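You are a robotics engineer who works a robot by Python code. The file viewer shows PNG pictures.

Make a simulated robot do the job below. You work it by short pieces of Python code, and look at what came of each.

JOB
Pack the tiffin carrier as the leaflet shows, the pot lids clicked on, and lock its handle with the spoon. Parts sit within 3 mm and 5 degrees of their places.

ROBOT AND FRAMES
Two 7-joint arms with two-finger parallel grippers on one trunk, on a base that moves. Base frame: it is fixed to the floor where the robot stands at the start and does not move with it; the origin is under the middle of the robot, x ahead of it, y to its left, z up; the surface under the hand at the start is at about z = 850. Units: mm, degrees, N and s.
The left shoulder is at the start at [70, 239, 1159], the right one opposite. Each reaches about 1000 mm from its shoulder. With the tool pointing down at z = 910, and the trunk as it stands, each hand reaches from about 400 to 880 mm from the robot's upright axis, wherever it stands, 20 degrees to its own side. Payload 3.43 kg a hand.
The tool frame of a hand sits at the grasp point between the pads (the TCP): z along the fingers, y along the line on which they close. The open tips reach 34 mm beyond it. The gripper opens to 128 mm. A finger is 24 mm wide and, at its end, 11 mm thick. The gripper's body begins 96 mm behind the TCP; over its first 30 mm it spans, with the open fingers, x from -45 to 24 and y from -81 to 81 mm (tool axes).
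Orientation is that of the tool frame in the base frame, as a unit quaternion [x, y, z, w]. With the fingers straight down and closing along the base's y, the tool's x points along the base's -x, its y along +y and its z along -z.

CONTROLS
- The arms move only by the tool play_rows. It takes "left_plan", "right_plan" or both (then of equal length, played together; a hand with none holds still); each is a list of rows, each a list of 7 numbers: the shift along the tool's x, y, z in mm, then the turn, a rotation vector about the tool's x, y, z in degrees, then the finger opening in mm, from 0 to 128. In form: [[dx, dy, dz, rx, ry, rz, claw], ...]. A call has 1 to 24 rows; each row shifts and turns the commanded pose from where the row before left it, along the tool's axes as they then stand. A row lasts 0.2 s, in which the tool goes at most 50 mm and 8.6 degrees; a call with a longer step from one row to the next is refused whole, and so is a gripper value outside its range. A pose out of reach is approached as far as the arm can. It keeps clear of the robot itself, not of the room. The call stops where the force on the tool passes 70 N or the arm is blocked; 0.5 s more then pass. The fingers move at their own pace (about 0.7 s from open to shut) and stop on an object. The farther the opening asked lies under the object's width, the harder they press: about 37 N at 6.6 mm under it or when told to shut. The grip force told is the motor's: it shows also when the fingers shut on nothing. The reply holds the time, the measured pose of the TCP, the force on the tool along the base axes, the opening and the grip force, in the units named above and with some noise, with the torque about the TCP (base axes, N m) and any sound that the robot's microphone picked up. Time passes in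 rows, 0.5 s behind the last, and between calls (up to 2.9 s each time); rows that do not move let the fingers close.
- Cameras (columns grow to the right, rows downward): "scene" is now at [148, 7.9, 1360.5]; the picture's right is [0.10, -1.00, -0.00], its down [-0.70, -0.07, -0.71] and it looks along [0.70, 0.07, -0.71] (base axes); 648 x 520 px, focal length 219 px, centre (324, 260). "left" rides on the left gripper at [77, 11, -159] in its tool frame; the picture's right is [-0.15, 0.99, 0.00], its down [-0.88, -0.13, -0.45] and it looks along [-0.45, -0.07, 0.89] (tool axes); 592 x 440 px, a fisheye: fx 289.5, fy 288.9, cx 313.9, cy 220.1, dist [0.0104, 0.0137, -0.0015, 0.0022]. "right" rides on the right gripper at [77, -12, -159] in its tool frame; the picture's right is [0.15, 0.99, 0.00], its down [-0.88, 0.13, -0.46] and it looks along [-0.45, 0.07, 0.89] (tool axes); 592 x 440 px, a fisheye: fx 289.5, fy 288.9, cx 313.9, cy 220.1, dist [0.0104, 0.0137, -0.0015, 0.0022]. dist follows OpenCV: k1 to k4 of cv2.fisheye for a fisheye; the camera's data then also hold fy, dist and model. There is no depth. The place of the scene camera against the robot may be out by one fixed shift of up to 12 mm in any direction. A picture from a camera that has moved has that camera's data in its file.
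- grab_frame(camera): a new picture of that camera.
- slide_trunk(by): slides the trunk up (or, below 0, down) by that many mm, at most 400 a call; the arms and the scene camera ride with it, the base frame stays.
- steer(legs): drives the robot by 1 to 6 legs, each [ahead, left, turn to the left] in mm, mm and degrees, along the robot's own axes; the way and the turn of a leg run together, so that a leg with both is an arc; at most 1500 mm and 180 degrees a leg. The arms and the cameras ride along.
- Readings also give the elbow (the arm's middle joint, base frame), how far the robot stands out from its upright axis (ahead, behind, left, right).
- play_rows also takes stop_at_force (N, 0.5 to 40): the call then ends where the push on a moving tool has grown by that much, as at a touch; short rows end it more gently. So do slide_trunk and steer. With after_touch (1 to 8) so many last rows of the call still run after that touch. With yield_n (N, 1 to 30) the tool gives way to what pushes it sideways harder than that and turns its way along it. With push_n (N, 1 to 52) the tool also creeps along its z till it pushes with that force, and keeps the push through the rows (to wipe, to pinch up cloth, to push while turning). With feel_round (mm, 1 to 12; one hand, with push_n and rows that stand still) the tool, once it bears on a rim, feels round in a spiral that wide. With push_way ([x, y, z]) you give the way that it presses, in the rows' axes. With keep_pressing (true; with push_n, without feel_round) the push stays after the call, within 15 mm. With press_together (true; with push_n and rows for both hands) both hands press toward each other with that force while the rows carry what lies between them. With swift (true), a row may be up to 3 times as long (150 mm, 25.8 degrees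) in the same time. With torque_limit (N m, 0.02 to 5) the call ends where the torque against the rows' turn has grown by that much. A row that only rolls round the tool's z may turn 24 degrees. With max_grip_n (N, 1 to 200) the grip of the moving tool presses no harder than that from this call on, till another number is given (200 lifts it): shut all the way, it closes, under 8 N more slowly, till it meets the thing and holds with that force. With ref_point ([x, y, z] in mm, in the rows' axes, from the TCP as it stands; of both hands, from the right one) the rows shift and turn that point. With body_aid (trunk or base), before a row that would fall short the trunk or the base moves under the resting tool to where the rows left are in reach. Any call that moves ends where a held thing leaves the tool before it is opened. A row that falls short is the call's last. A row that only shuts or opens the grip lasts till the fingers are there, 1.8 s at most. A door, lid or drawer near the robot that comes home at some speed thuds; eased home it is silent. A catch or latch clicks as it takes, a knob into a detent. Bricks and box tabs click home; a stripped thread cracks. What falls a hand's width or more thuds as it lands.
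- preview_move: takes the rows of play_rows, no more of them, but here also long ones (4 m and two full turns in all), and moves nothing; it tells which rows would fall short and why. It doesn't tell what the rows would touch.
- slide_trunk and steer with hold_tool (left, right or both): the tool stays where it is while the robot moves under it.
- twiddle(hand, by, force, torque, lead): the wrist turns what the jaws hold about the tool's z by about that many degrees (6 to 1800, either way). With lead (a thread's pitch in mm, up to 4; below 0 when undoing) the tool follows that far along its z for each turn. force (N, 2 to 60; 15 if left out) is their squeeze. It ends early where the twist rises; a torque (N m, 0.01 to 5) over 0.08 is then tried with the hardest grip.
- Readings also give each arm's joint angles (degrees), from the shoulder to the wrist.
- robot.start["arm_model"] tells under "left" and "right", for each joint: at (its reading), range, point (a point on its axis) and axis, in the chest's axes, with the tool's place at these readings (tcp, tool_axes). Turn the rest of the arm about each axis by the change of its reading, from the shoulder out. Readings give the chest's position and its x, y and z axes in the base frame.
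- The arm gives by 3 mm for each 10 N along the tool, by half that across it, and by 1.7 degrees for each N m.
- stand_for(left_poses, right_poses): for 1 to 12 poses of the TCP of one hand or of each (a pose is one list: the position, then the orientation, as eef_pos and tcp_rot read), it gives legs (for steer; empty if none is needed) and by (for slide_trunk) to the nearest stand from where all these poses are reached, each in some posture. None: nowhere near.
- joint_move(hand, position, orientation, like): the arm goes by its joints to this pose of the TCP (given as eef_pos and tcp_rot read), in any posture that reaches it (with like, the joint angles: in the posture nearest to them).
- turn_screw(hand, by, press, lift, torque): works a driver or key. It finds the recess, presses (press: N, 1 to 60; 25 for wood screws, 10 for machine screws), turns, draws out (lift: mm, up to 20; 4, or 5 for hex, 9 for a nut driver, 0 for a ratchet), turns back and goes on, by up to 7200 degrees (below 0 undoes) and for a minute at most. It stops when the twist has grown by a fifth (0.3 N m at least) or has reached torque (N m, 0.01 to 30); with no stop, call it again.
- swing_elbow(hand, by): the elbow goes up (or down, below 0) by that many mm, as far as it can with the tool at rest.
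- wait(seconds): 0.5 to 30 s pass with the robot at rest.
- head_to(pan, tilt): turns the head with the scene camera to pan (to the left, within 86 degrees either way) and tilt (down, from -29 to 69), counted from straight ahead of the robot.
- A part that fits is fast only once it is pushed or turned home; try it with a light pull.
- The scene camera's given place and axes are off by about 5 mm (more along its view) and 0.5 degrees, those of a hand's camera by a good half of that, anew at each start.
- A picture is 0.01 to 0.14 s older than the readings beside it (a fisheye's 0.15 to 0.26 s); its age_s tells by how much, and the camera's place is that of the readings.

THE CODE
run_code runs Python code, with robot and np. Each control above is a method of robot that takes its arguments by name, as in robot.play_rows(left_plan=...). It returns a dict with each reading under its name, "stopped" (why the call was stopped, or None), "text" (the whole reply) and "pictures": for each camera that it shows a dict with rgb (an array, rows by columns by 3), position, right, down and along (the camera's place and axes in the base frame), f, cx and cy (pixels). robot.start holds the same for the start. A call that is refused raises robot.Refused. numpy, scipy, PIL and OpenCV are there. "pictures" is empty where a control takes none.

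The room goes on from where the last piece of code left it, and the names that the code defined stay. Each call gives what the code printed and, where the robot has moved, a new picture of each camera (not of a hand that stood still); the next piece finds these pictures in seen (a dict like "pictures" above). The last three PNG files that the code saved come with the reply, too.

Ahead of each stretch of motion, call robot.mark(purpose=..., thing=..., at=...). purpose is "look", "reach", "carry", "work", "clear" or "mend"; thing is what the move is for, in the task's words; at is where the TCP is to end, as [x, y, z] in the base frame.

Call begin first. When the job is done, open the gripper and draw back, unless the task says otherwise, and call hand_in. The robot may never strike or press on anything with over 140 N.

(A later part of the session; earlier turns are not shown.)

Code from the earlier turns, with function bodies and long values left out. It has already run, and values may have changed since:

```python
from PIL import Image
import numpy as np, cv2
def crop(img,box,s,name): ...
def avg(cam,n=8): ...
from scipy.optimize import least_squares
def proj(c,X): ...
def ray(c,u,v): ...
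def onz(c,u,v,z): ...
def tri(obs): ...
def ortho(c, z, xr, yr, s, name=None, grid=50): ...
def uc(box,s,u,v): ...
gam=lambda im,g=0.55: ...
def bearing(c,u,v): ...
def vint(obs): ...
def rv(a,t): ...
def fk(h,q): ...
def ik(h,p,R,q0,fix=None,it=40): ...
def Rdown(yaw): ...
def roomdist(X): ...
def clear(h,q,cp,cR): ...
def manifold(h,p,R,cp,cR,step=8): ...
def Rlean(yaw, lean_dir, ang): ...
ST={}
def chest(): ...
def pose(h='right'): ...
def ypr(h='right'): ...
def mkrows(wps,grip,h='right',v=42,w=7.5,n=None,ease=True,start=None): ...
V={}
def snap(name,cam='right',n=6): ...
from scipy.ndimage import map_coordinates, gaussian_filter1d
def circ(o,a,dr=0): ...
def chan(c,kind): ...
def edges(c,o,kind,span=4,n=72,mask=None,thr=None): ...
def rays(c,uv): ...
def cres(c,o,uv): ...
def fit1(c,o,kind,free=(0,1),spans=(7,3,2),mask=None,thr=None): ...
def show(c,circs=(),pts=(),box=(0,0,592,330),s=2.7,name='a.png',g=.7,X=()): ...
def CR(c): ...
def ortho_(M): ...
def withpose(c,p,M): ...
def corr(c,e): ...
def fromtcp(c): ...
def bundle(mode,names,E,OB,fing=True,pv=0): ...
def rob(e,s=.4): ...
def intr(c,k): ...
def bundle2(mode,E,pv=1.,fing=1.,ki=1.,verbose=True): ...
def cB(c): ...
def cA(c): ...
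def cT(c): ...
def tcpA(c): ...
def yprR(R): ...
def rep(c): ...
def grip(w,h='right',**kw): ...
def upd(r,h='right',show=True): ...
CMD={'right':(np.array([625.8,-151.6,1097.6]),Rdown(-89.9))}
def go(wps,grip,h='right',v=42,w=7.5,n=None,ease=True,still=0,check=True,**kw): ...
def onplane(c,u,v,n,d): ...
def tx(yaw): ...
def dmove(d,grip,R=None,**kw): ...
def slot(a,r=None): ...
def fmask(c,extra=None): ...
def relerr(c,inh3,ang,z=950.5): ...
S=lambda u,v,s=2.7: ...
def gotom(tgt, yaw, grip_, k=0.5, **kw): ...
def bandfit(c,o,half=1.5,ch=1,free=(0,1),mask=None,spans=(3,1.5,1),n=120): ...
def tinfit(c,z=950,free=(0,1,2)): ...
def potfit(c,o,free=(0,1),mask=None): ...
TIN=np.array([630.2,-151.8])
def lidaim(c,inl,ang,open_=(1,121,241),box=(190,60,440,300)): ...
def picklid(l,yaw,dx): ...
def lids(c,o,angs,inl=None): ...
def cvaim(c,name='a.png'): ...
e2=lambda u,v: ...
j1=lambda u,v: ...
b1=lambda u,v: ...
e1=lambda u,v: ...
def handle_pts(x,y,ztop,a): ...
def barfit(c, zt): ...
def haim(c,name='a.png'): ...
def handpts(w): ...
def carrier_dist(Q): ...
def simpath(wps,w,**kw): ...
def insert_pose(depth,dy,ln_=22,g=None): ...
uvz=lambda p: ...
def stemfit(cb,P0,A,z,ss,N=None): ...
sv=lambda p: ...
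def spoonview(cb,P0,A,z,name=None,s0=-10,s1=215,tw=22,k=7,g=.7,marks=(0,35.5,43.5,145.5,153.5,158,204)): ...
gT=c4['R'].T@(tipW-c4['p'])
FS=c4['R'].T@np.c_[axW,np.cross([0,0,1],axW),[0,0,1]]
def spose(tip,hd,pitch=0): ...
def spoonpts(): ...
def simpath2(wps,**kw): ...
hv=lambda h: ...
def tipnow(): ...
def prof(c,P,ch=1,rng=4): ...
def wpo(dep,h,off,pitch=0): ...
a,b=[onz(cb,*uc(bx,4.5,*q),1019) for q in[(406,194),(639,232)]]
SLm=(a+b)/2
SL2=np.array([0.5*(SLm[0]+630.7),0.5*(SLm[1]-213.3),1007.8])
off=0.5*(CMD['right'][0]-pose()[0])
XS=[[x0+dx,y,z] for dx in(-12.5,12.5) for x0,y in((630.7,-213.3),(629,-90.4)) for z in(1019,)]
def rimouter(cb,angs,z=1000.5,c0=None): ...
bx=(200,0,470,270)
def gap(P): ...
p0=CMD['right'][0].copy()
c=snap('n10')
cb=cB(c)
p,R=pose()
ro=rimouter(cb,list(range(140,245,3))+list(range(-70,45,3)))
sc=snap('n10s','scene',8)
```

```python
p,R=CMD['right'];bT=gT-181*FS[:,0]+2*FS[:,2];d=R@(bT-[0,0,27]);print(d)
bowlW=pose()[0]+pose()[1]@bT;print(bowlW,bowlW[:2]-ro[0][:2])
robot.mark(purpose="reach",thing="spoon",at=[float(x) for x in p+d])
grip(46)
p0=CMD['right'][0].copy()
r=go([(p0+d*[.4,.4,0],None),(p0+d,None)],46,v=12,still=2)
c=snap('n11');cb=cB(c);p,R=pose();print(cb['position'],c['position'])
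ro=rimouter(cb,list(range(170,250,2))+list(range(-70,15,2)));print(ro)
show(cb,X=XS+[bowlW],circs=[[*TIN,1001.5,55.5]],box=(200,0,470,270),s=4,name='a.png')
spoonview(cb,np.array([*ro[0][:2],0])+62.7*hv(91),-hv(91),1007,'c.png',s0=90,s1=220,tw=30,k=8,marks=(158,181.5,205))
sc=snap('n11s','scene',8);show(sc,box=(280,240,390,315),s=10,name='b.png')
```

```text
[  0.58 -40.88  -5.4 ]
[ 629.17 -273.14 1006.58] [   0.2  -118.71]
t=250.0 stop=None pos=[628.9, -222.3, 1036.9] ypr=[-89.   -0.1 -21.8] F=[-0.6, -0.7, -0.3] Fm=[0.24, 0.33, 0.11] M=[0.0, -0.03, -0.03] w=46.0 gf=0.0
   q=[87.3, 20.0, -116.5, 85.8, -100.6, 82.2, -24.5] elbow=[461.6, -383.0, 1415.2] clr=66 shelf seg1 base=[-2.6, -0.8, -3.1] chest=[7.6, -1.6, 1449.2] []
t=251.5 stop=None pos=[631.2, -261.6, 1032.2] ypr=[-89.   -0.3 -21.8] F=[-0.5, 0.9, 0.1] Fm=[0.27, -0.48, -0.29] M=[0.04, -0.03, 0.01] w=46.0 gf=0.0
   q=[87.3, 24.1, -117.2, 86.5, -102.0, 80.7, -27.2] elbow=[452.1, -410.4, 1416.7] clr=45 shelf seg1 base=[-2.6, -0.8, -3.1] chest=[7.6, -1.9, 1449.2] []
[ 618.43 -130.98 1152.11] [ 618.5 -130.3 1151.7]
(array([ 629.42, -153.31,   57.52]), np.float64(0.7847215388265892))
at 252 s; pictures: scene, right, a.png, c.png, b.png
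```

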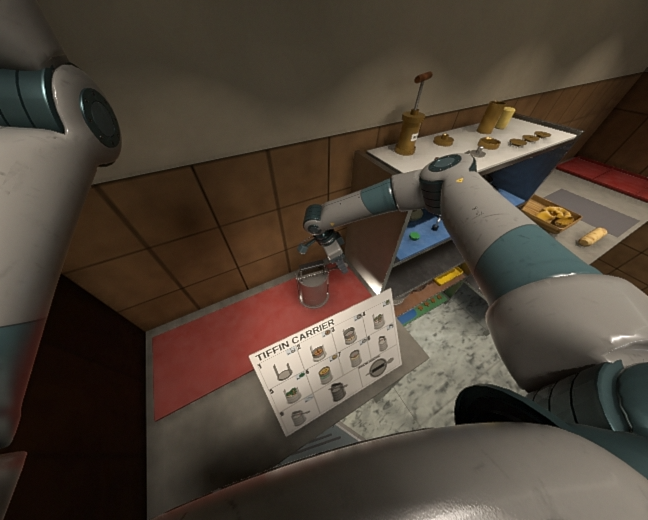

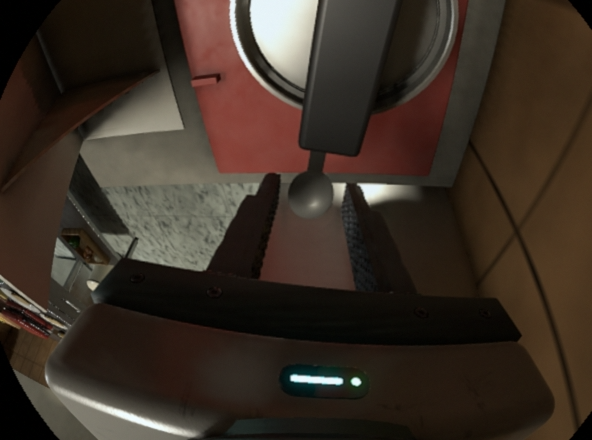

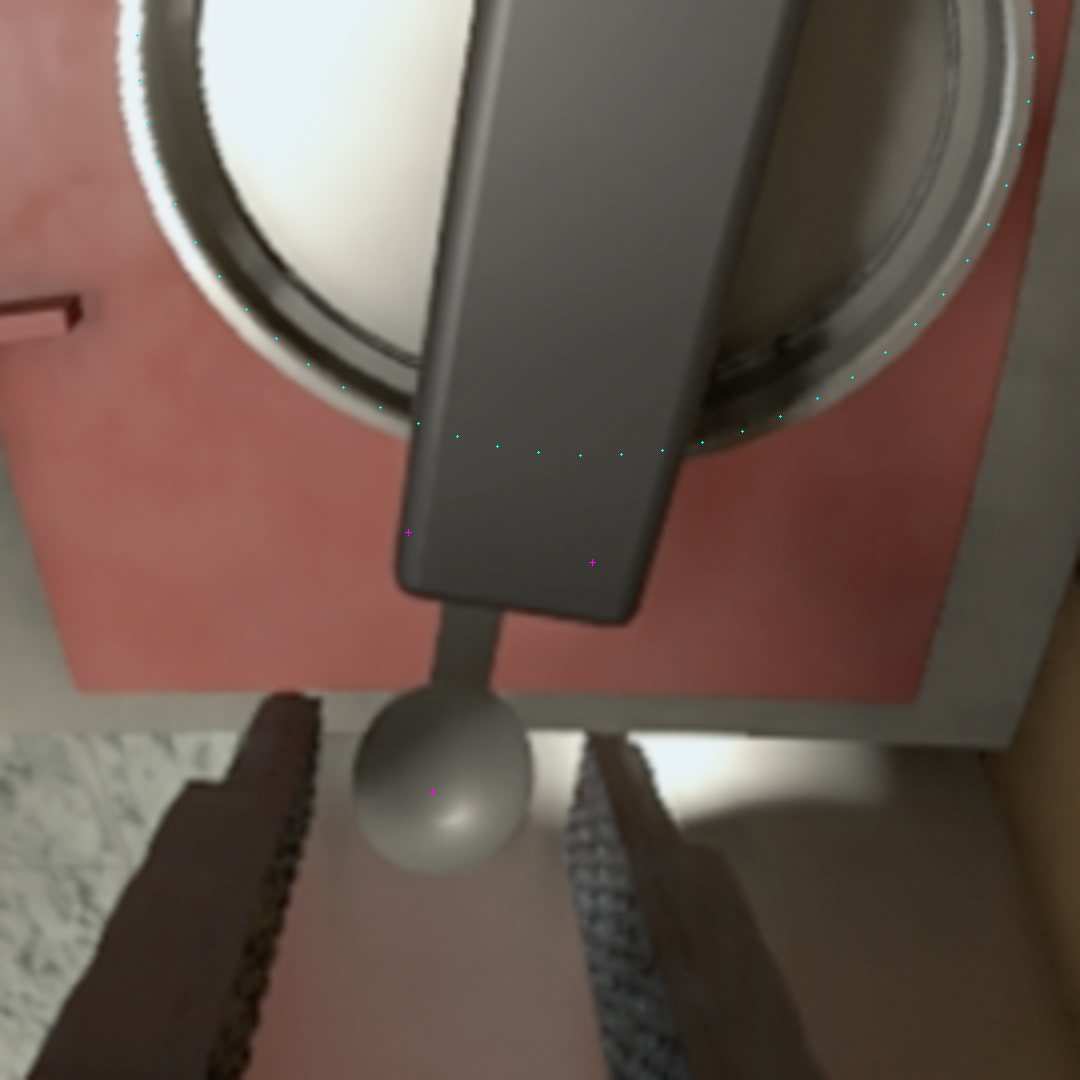

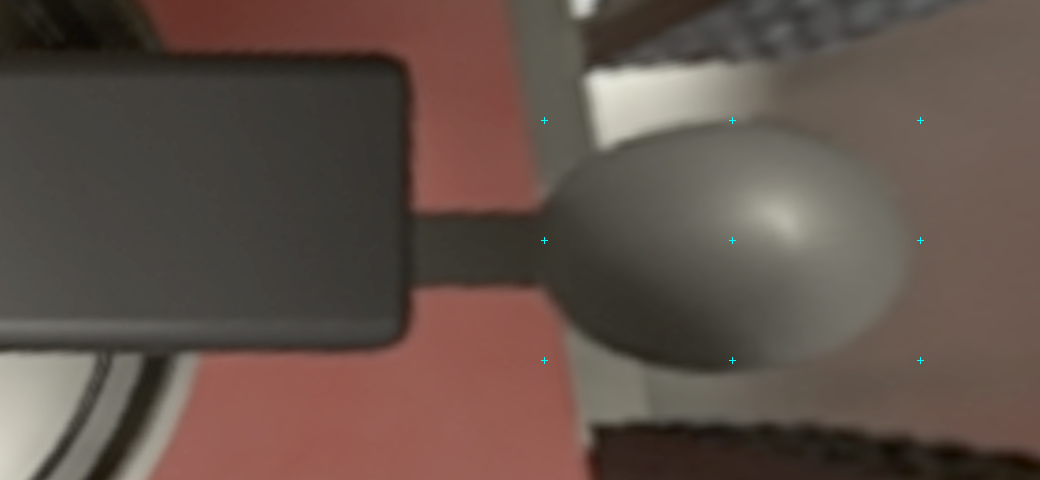

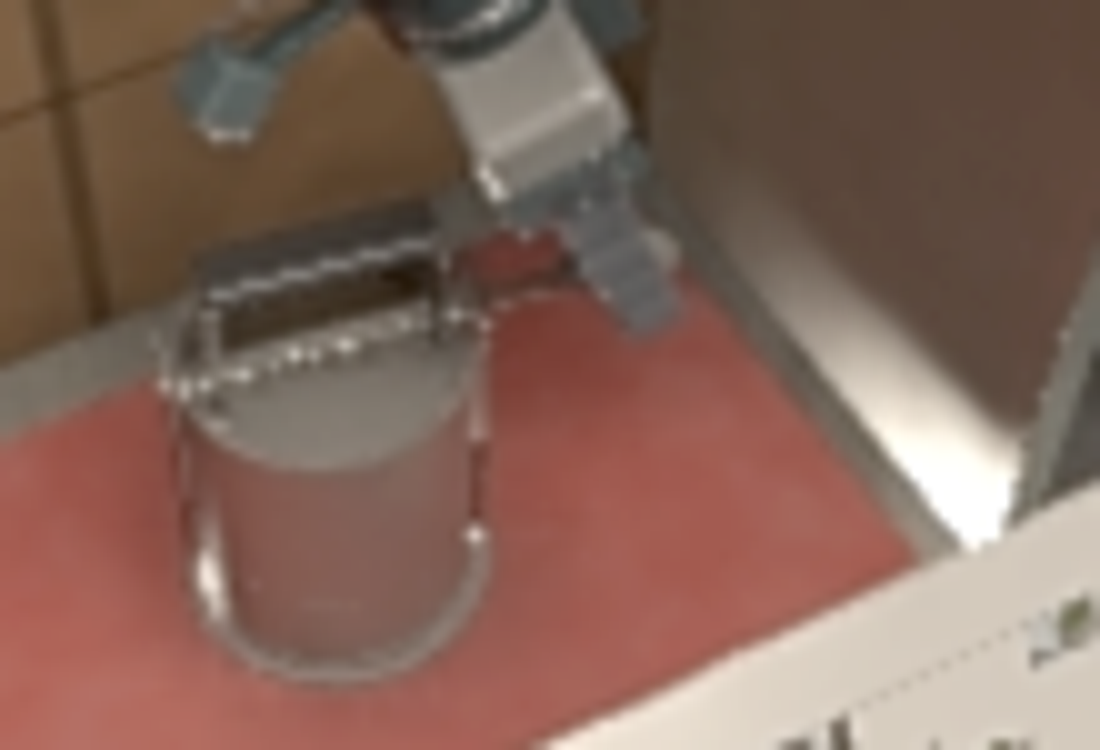

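```python
r=grip(22,max_grip_n=12)
c=snap('n12');cb=cB(c)
ro1=rimouter(cb,list(range(170,250,2))+list(range(-70,15,2)));print(ro1,pose()[0][:2]-ro1[0][:2])
p0=CMD['right'][0].copy();p1=p0+26.3*hv(91)+[0.9,0,0.3]
robot.mark(purpose="work",thing="spoon",at=[float(x) for x in p1])
if 27<ST['right_grip_width']<34:
    r=go([(p0+5*hv(91)+[.5,0,.7],None),(p1,None)],22,v=3,still=2,stop_at_force=3)
c=snap('n13');cb=cB(c);p,R=pose();print(cb['position'],c['position'])
ro=rimouter(cb,list(range(160,250,2))+list(range(-70,25,2)));print(ro,pose()[0][:2]-ro[0][:2])
ims=[show(V[k],box=(200,0,470,270),s=3,name=None,g=.6) for k in('n12','n13')];Image.fromarray(np.hstack(ims)).save('a.png')
spoonview(cb,np.array([*ro[0][:2],0])+89.5*hv(91),-hv(91),1007,'c.png',s0=90,s1=220,tw=30,k=8,marks=(158,181.5,205))
sc=snap('n13s','scene',8);show(sc,box=(270,240,380,315),s=10,name='b.png')
```

```text
t=253.1 stop=None pos=[630.8, -261.5, 1032.3] ypr=[-89.   -0.3 -21.6] F=[-0.5, -0.7, 0.9] Fm=[0.17, -0.08, -0.02] M=[-0.03, -0.05, 0.0] w=30.6 gf=10.5
   q=[87.3, 24.2, -117.2, 86.7, -102.0, 80.7, -27.2] elbow=[450.6, -414.7, 1414.5] clr=45 shelf seg1 base=[-2.6, -0.8, -3.1] chest=[7.6, -1.8, 1449.2] []
(array([ 628.8 , -152.39,   57.58]), np.float64(0.6849656707613739)) [   2.   -109.11]
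t=255.5 stop=None pos=[631.2, -235.9, 1032.4] ypr=[-88.9  -0.  -21.7] F=[0.1, -0.1, 0.3] Fm=[0.28, 0.14, -0.04] M=[0.0, 0.0, 0.02] w=30.6 gf=10.3
   q=[86.9, 21.4, -116.4, 85.7, -101.3, 81.7, -25.7] elbow=[455.2, -398.1, 1411.8] clr=58 shelf seg1 base=[-2.6, -0.8, -3.1] chest=[7.6, -1.7, 1449.2] []
[ 619.04 -105.43 1152.54] [ 619.5 -103.7 1152.3]
(array([ 629.45, -153.31,   57.44]), np.float64(0.6050183587498322)) [  1.75 -82.59]
at 256 s; pictures: scene, right, a.png, c.png, b.png
```

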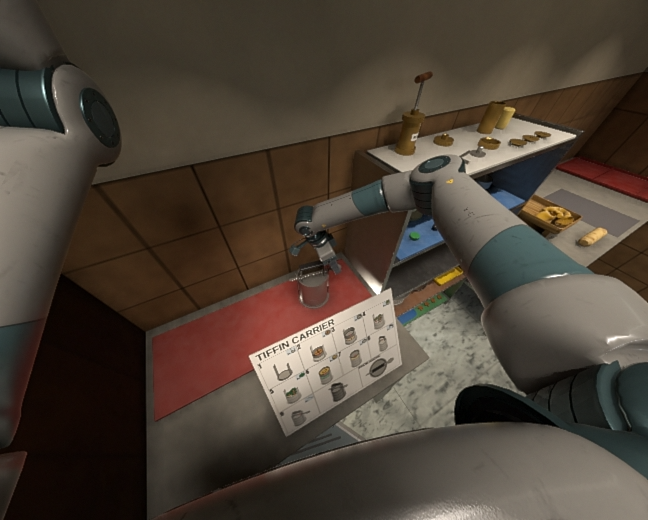

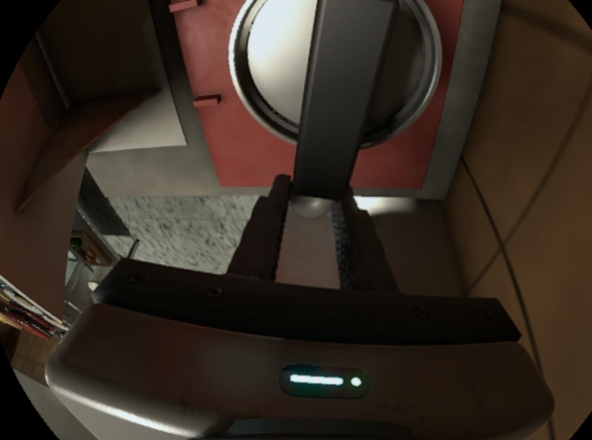

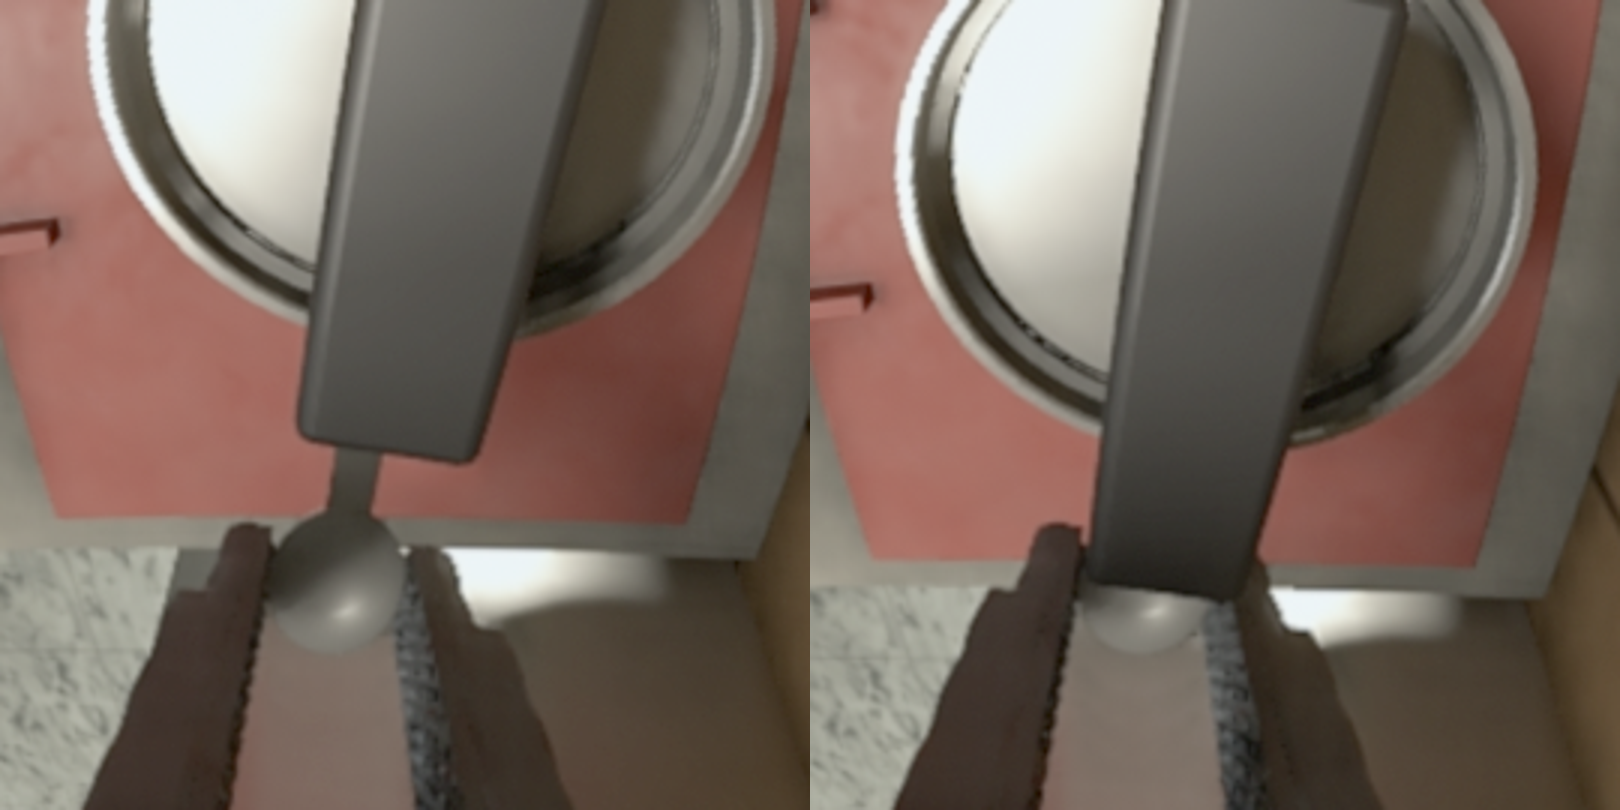

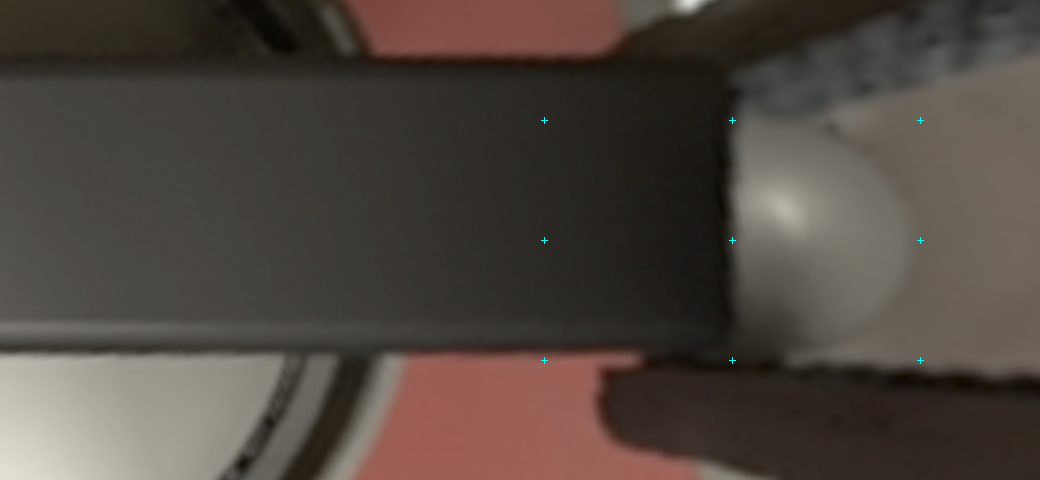

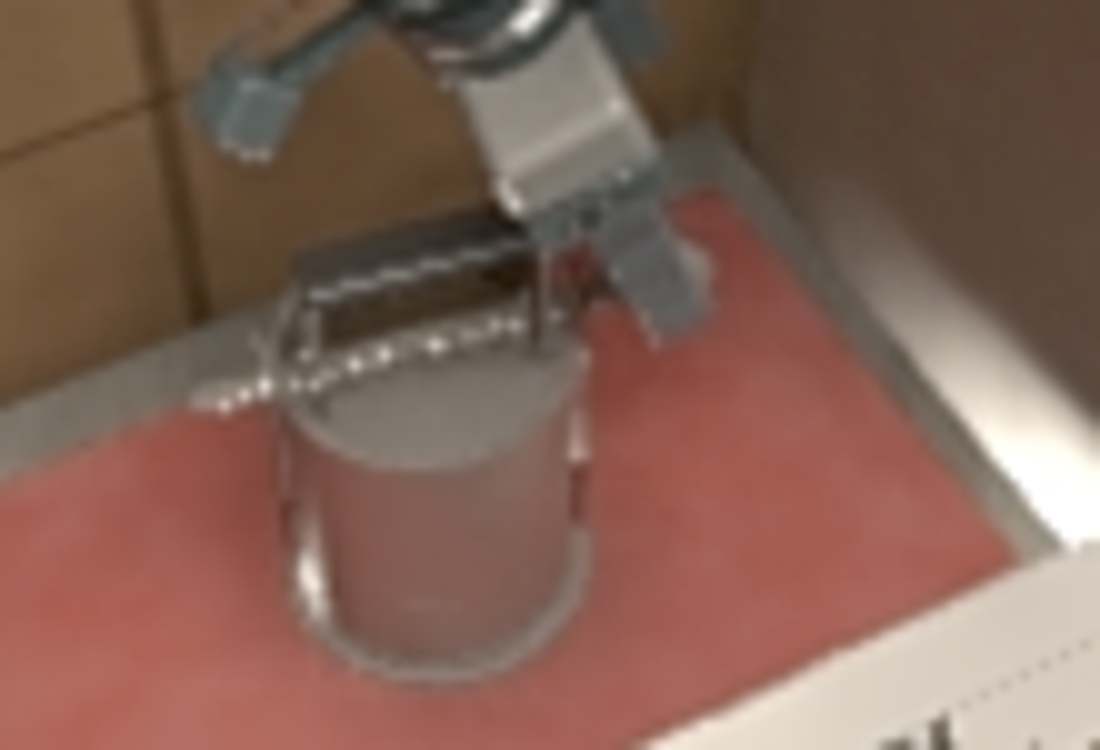

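```python
robot.mark(purpose="clear",thing="spoon",at=[606,-208,1160])
grip(48,max_grip_n=200)
p0,R0c=CMD['right']
r=go([(p0+[0,-3,62],Rlean(-89,91,16)),([606,-208,1160],-89)],84,v=32,w=6,still=2)
c=snap('n14');cb=cB(c);print(cb['position'],c['position'])
o,uv=bandfit(cb,[*TIN,1001.5,55.5],mask=fmask(c));print(o,len(uv))
ro=rimouter(cb,list(range(120,245,3))+list(range(-60,60,3)));print(ro)
show(cb,box=(230,0,450,240),s=4.5,name='a.png')
spoonview(cb,np.array([*o[:2],0])+89.5*hv(91),-hv(91),1006.5,'c.png',s0=-12,s1=220,tw=68,k=6.5,marks=(0,28,89.5,151,158,205))
sc=snap('n14s','scene',8);show(sc,box=(270,240,380,315),s=10,name='b.png')
```

```text
t=256.2 stop=None pos=[630.9, -235.6, 1032.6] ypr=[-89.2  -0.3 -21.7] F=[-0.4, 0.2, -1.1] Fm=[0.27, 0.16, -0.01] M=[0.01, 0.0, 0.01] w=47.6 gf=0.0
   q=[86.9, 21.4, -116.5, 85.8, -101.7, 81.6, -25.4] elbow=[459.4, -393.7, 1414.4] clr=58 shelf seg1 base=[-2.6, -0.8, -3.1] chest=[7.5, -1.6, 1449.2] []
t=257.8 stop=None pos=[607.5, -206.0, 1159.6] ypr=[-88.9  -0.   -0.2] F=[-0.9, 0.2, -0.8] Fm=[-0.38, 0.11, 0.11] M=[-0.02, -0.01, 0.01] w=83.4 gf=0.1
   q=[95.1, 34.1, -105.2, 99.7, -88.2, 77.3, -29.4] elbow=[411.2, -478.4, 1474.2] clr=80 shelftop seg1 base=[-2.6, -0.8, -3.1] chest=[6.4, -0.6, 1447.6] []
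[ 595.35 -128.71 1319.23] [ 594.2 -127.9 1318.8]
[ 630.56 -150.43 1001.5    55.5 ] 108
(array([ 630.83, -150.42,   57.58]), np.float64(0.364145640606683))
at 258 s; pictures: scene, right, a.png, c.png, b.png
```

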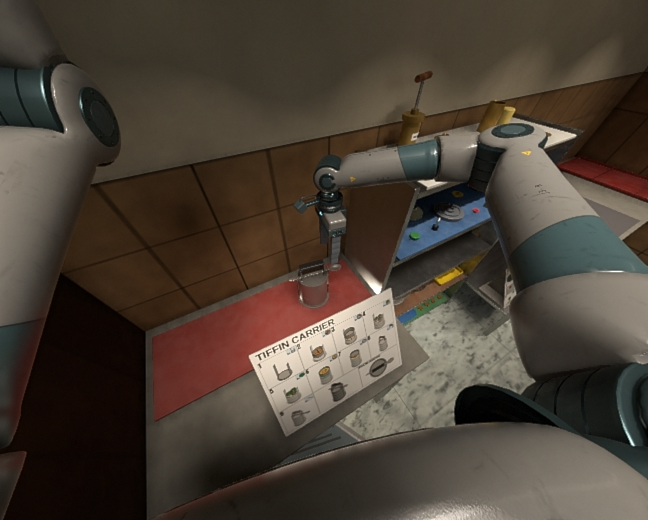

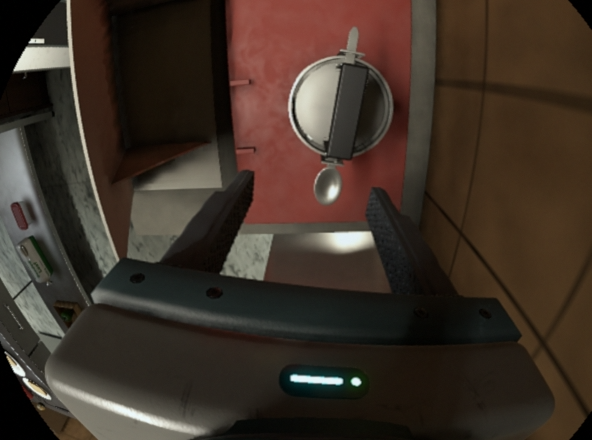

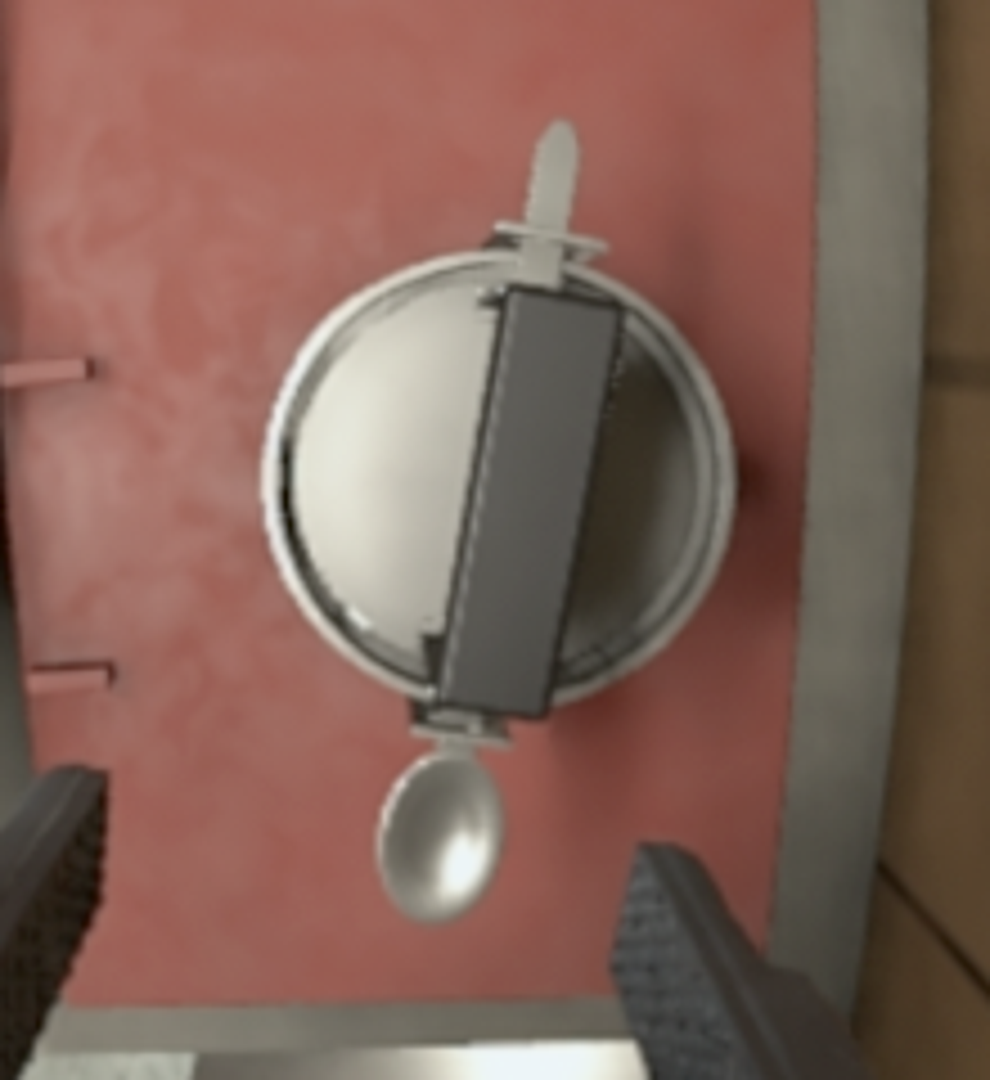

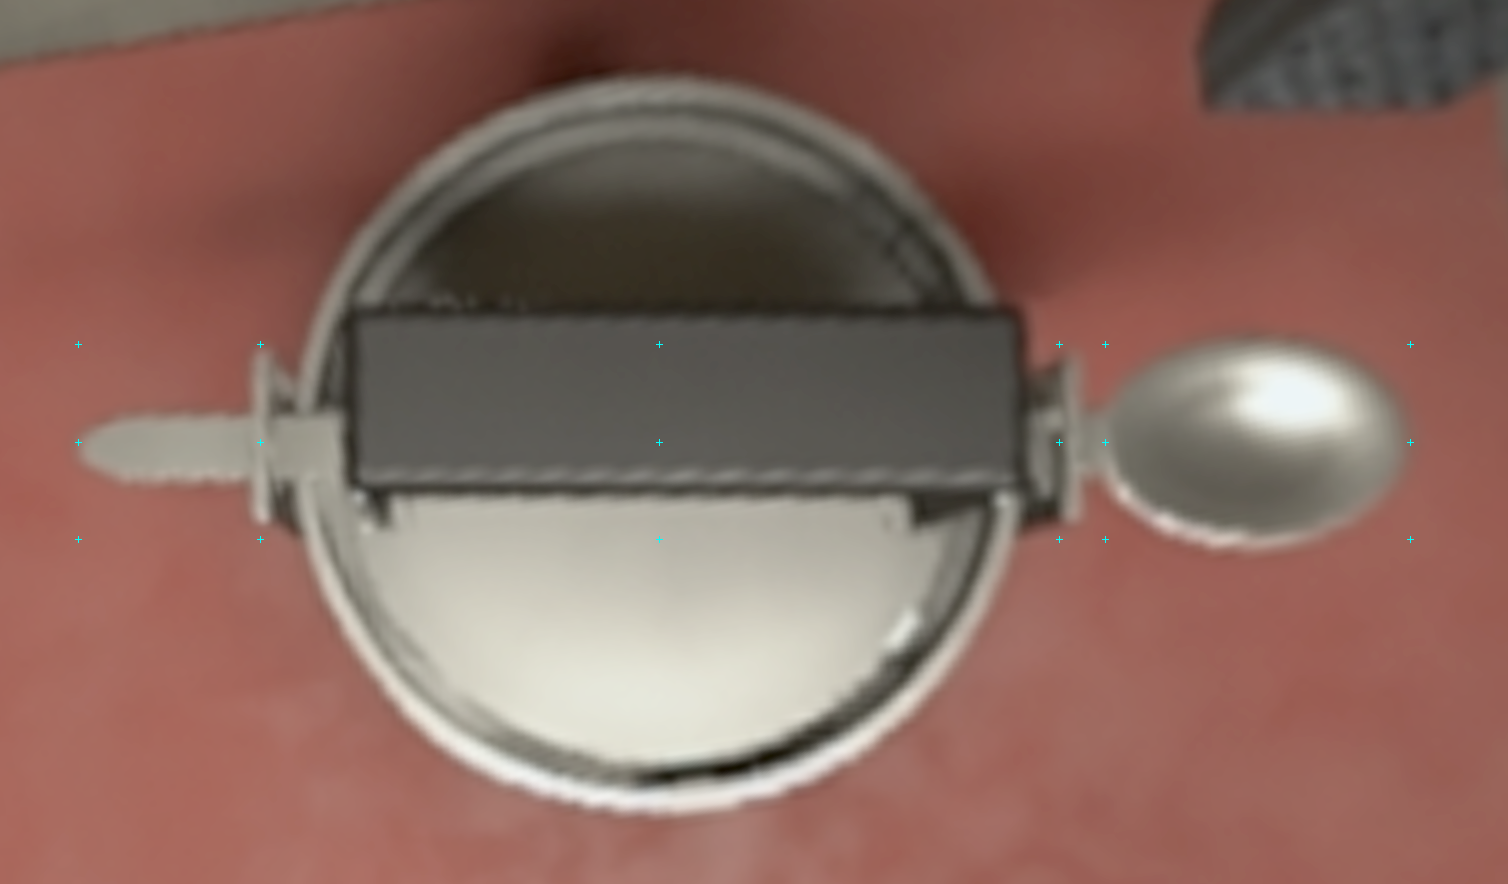

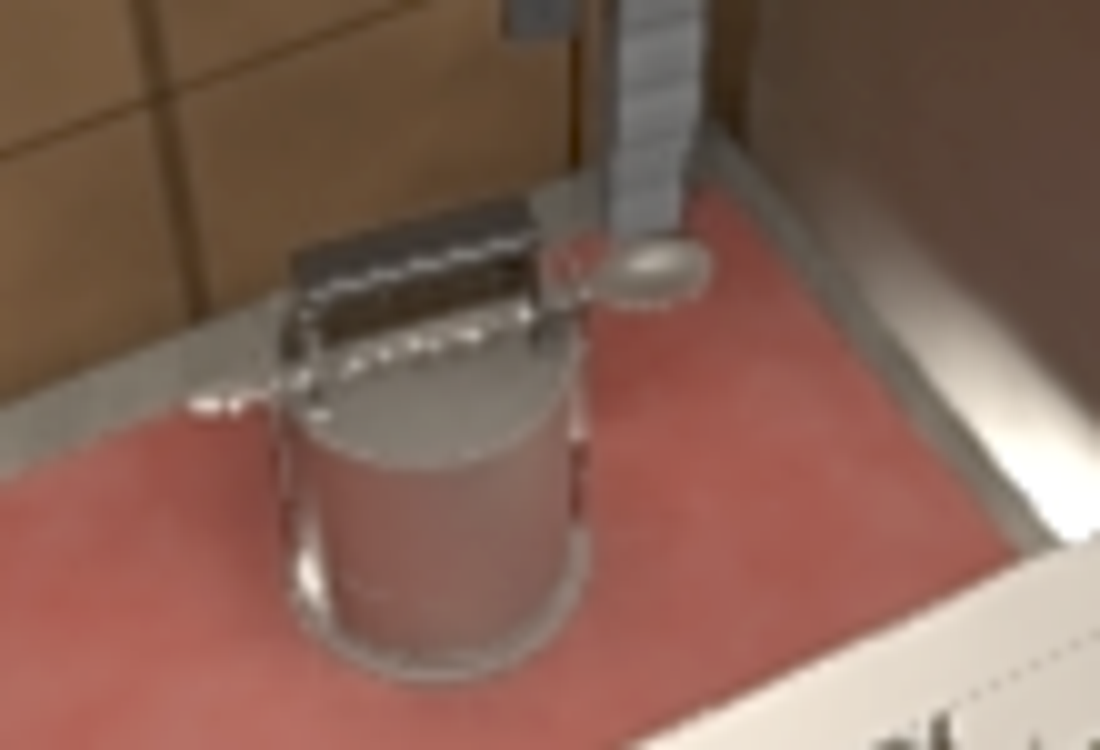

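```python
bx=(230,0,450,240)
H=np.array([onz(cb,*uc(bx,4.5,*q),1055.5) for q in[(504,284),(629,305),(549,719),(436,708)]])
d=(H[0]+H[1]-H[2]-H[3])/2
print('handle centre off',H.mean(0)[:2]-o[:2],'heading',np.degrees(np.arctan2(d[1],d[0])),'length',np.linalg.norm(d))
U=np.array([onz(cb,*uc(bx,4.5,*q),1019) for q in[(497,225),(607,247),(513,744),(412,730)]]);d=(U[0]+U[1]-U[2]-U[3])/2
print('uprights centre off',U.mean(0)[:2]-o[:2],'heading',np.degrees(np.arctan2(d[1],d[0])))
T_=np.array([onz(cb,*uc(bx,4.5,*q),1006.5) for q in[(562,120),(433,922)]]);d=T_[0]-T_[1]
print('spoon ends',T_[:,:2]-U.mean(0)[:2],'heading',np.degrees(np.arctan2(d[1],d[0])))
Image.fromarray(np.hstack([V['n1s']['rgb'],V['n14s']['rgb']])).save('a.png')
```

```text
handle centre off [0.54 0.17] heading 91.31359916519102 length 87.8587062099564
uprights centre off [-0.31 -0.06] heading 90.95971398562995
spoon ends [[  -2.41   89.36]
 [   4.47 -114.23]] heading 91.93609567702866
at 258 s; pictures: a.png
```

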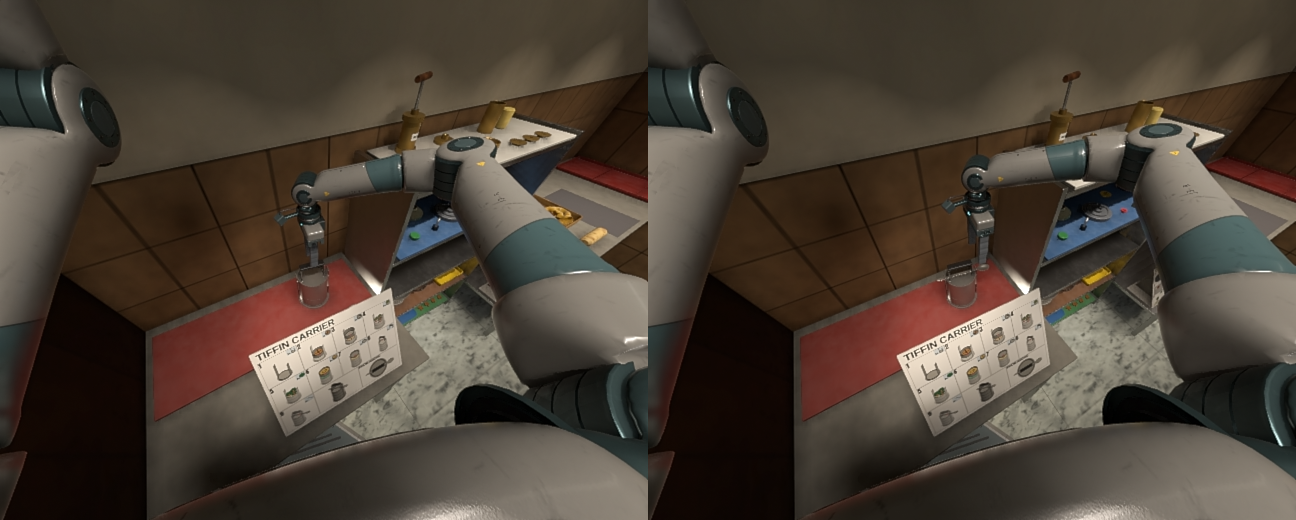

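Request:
hand_in()

```text
Handed in.
```

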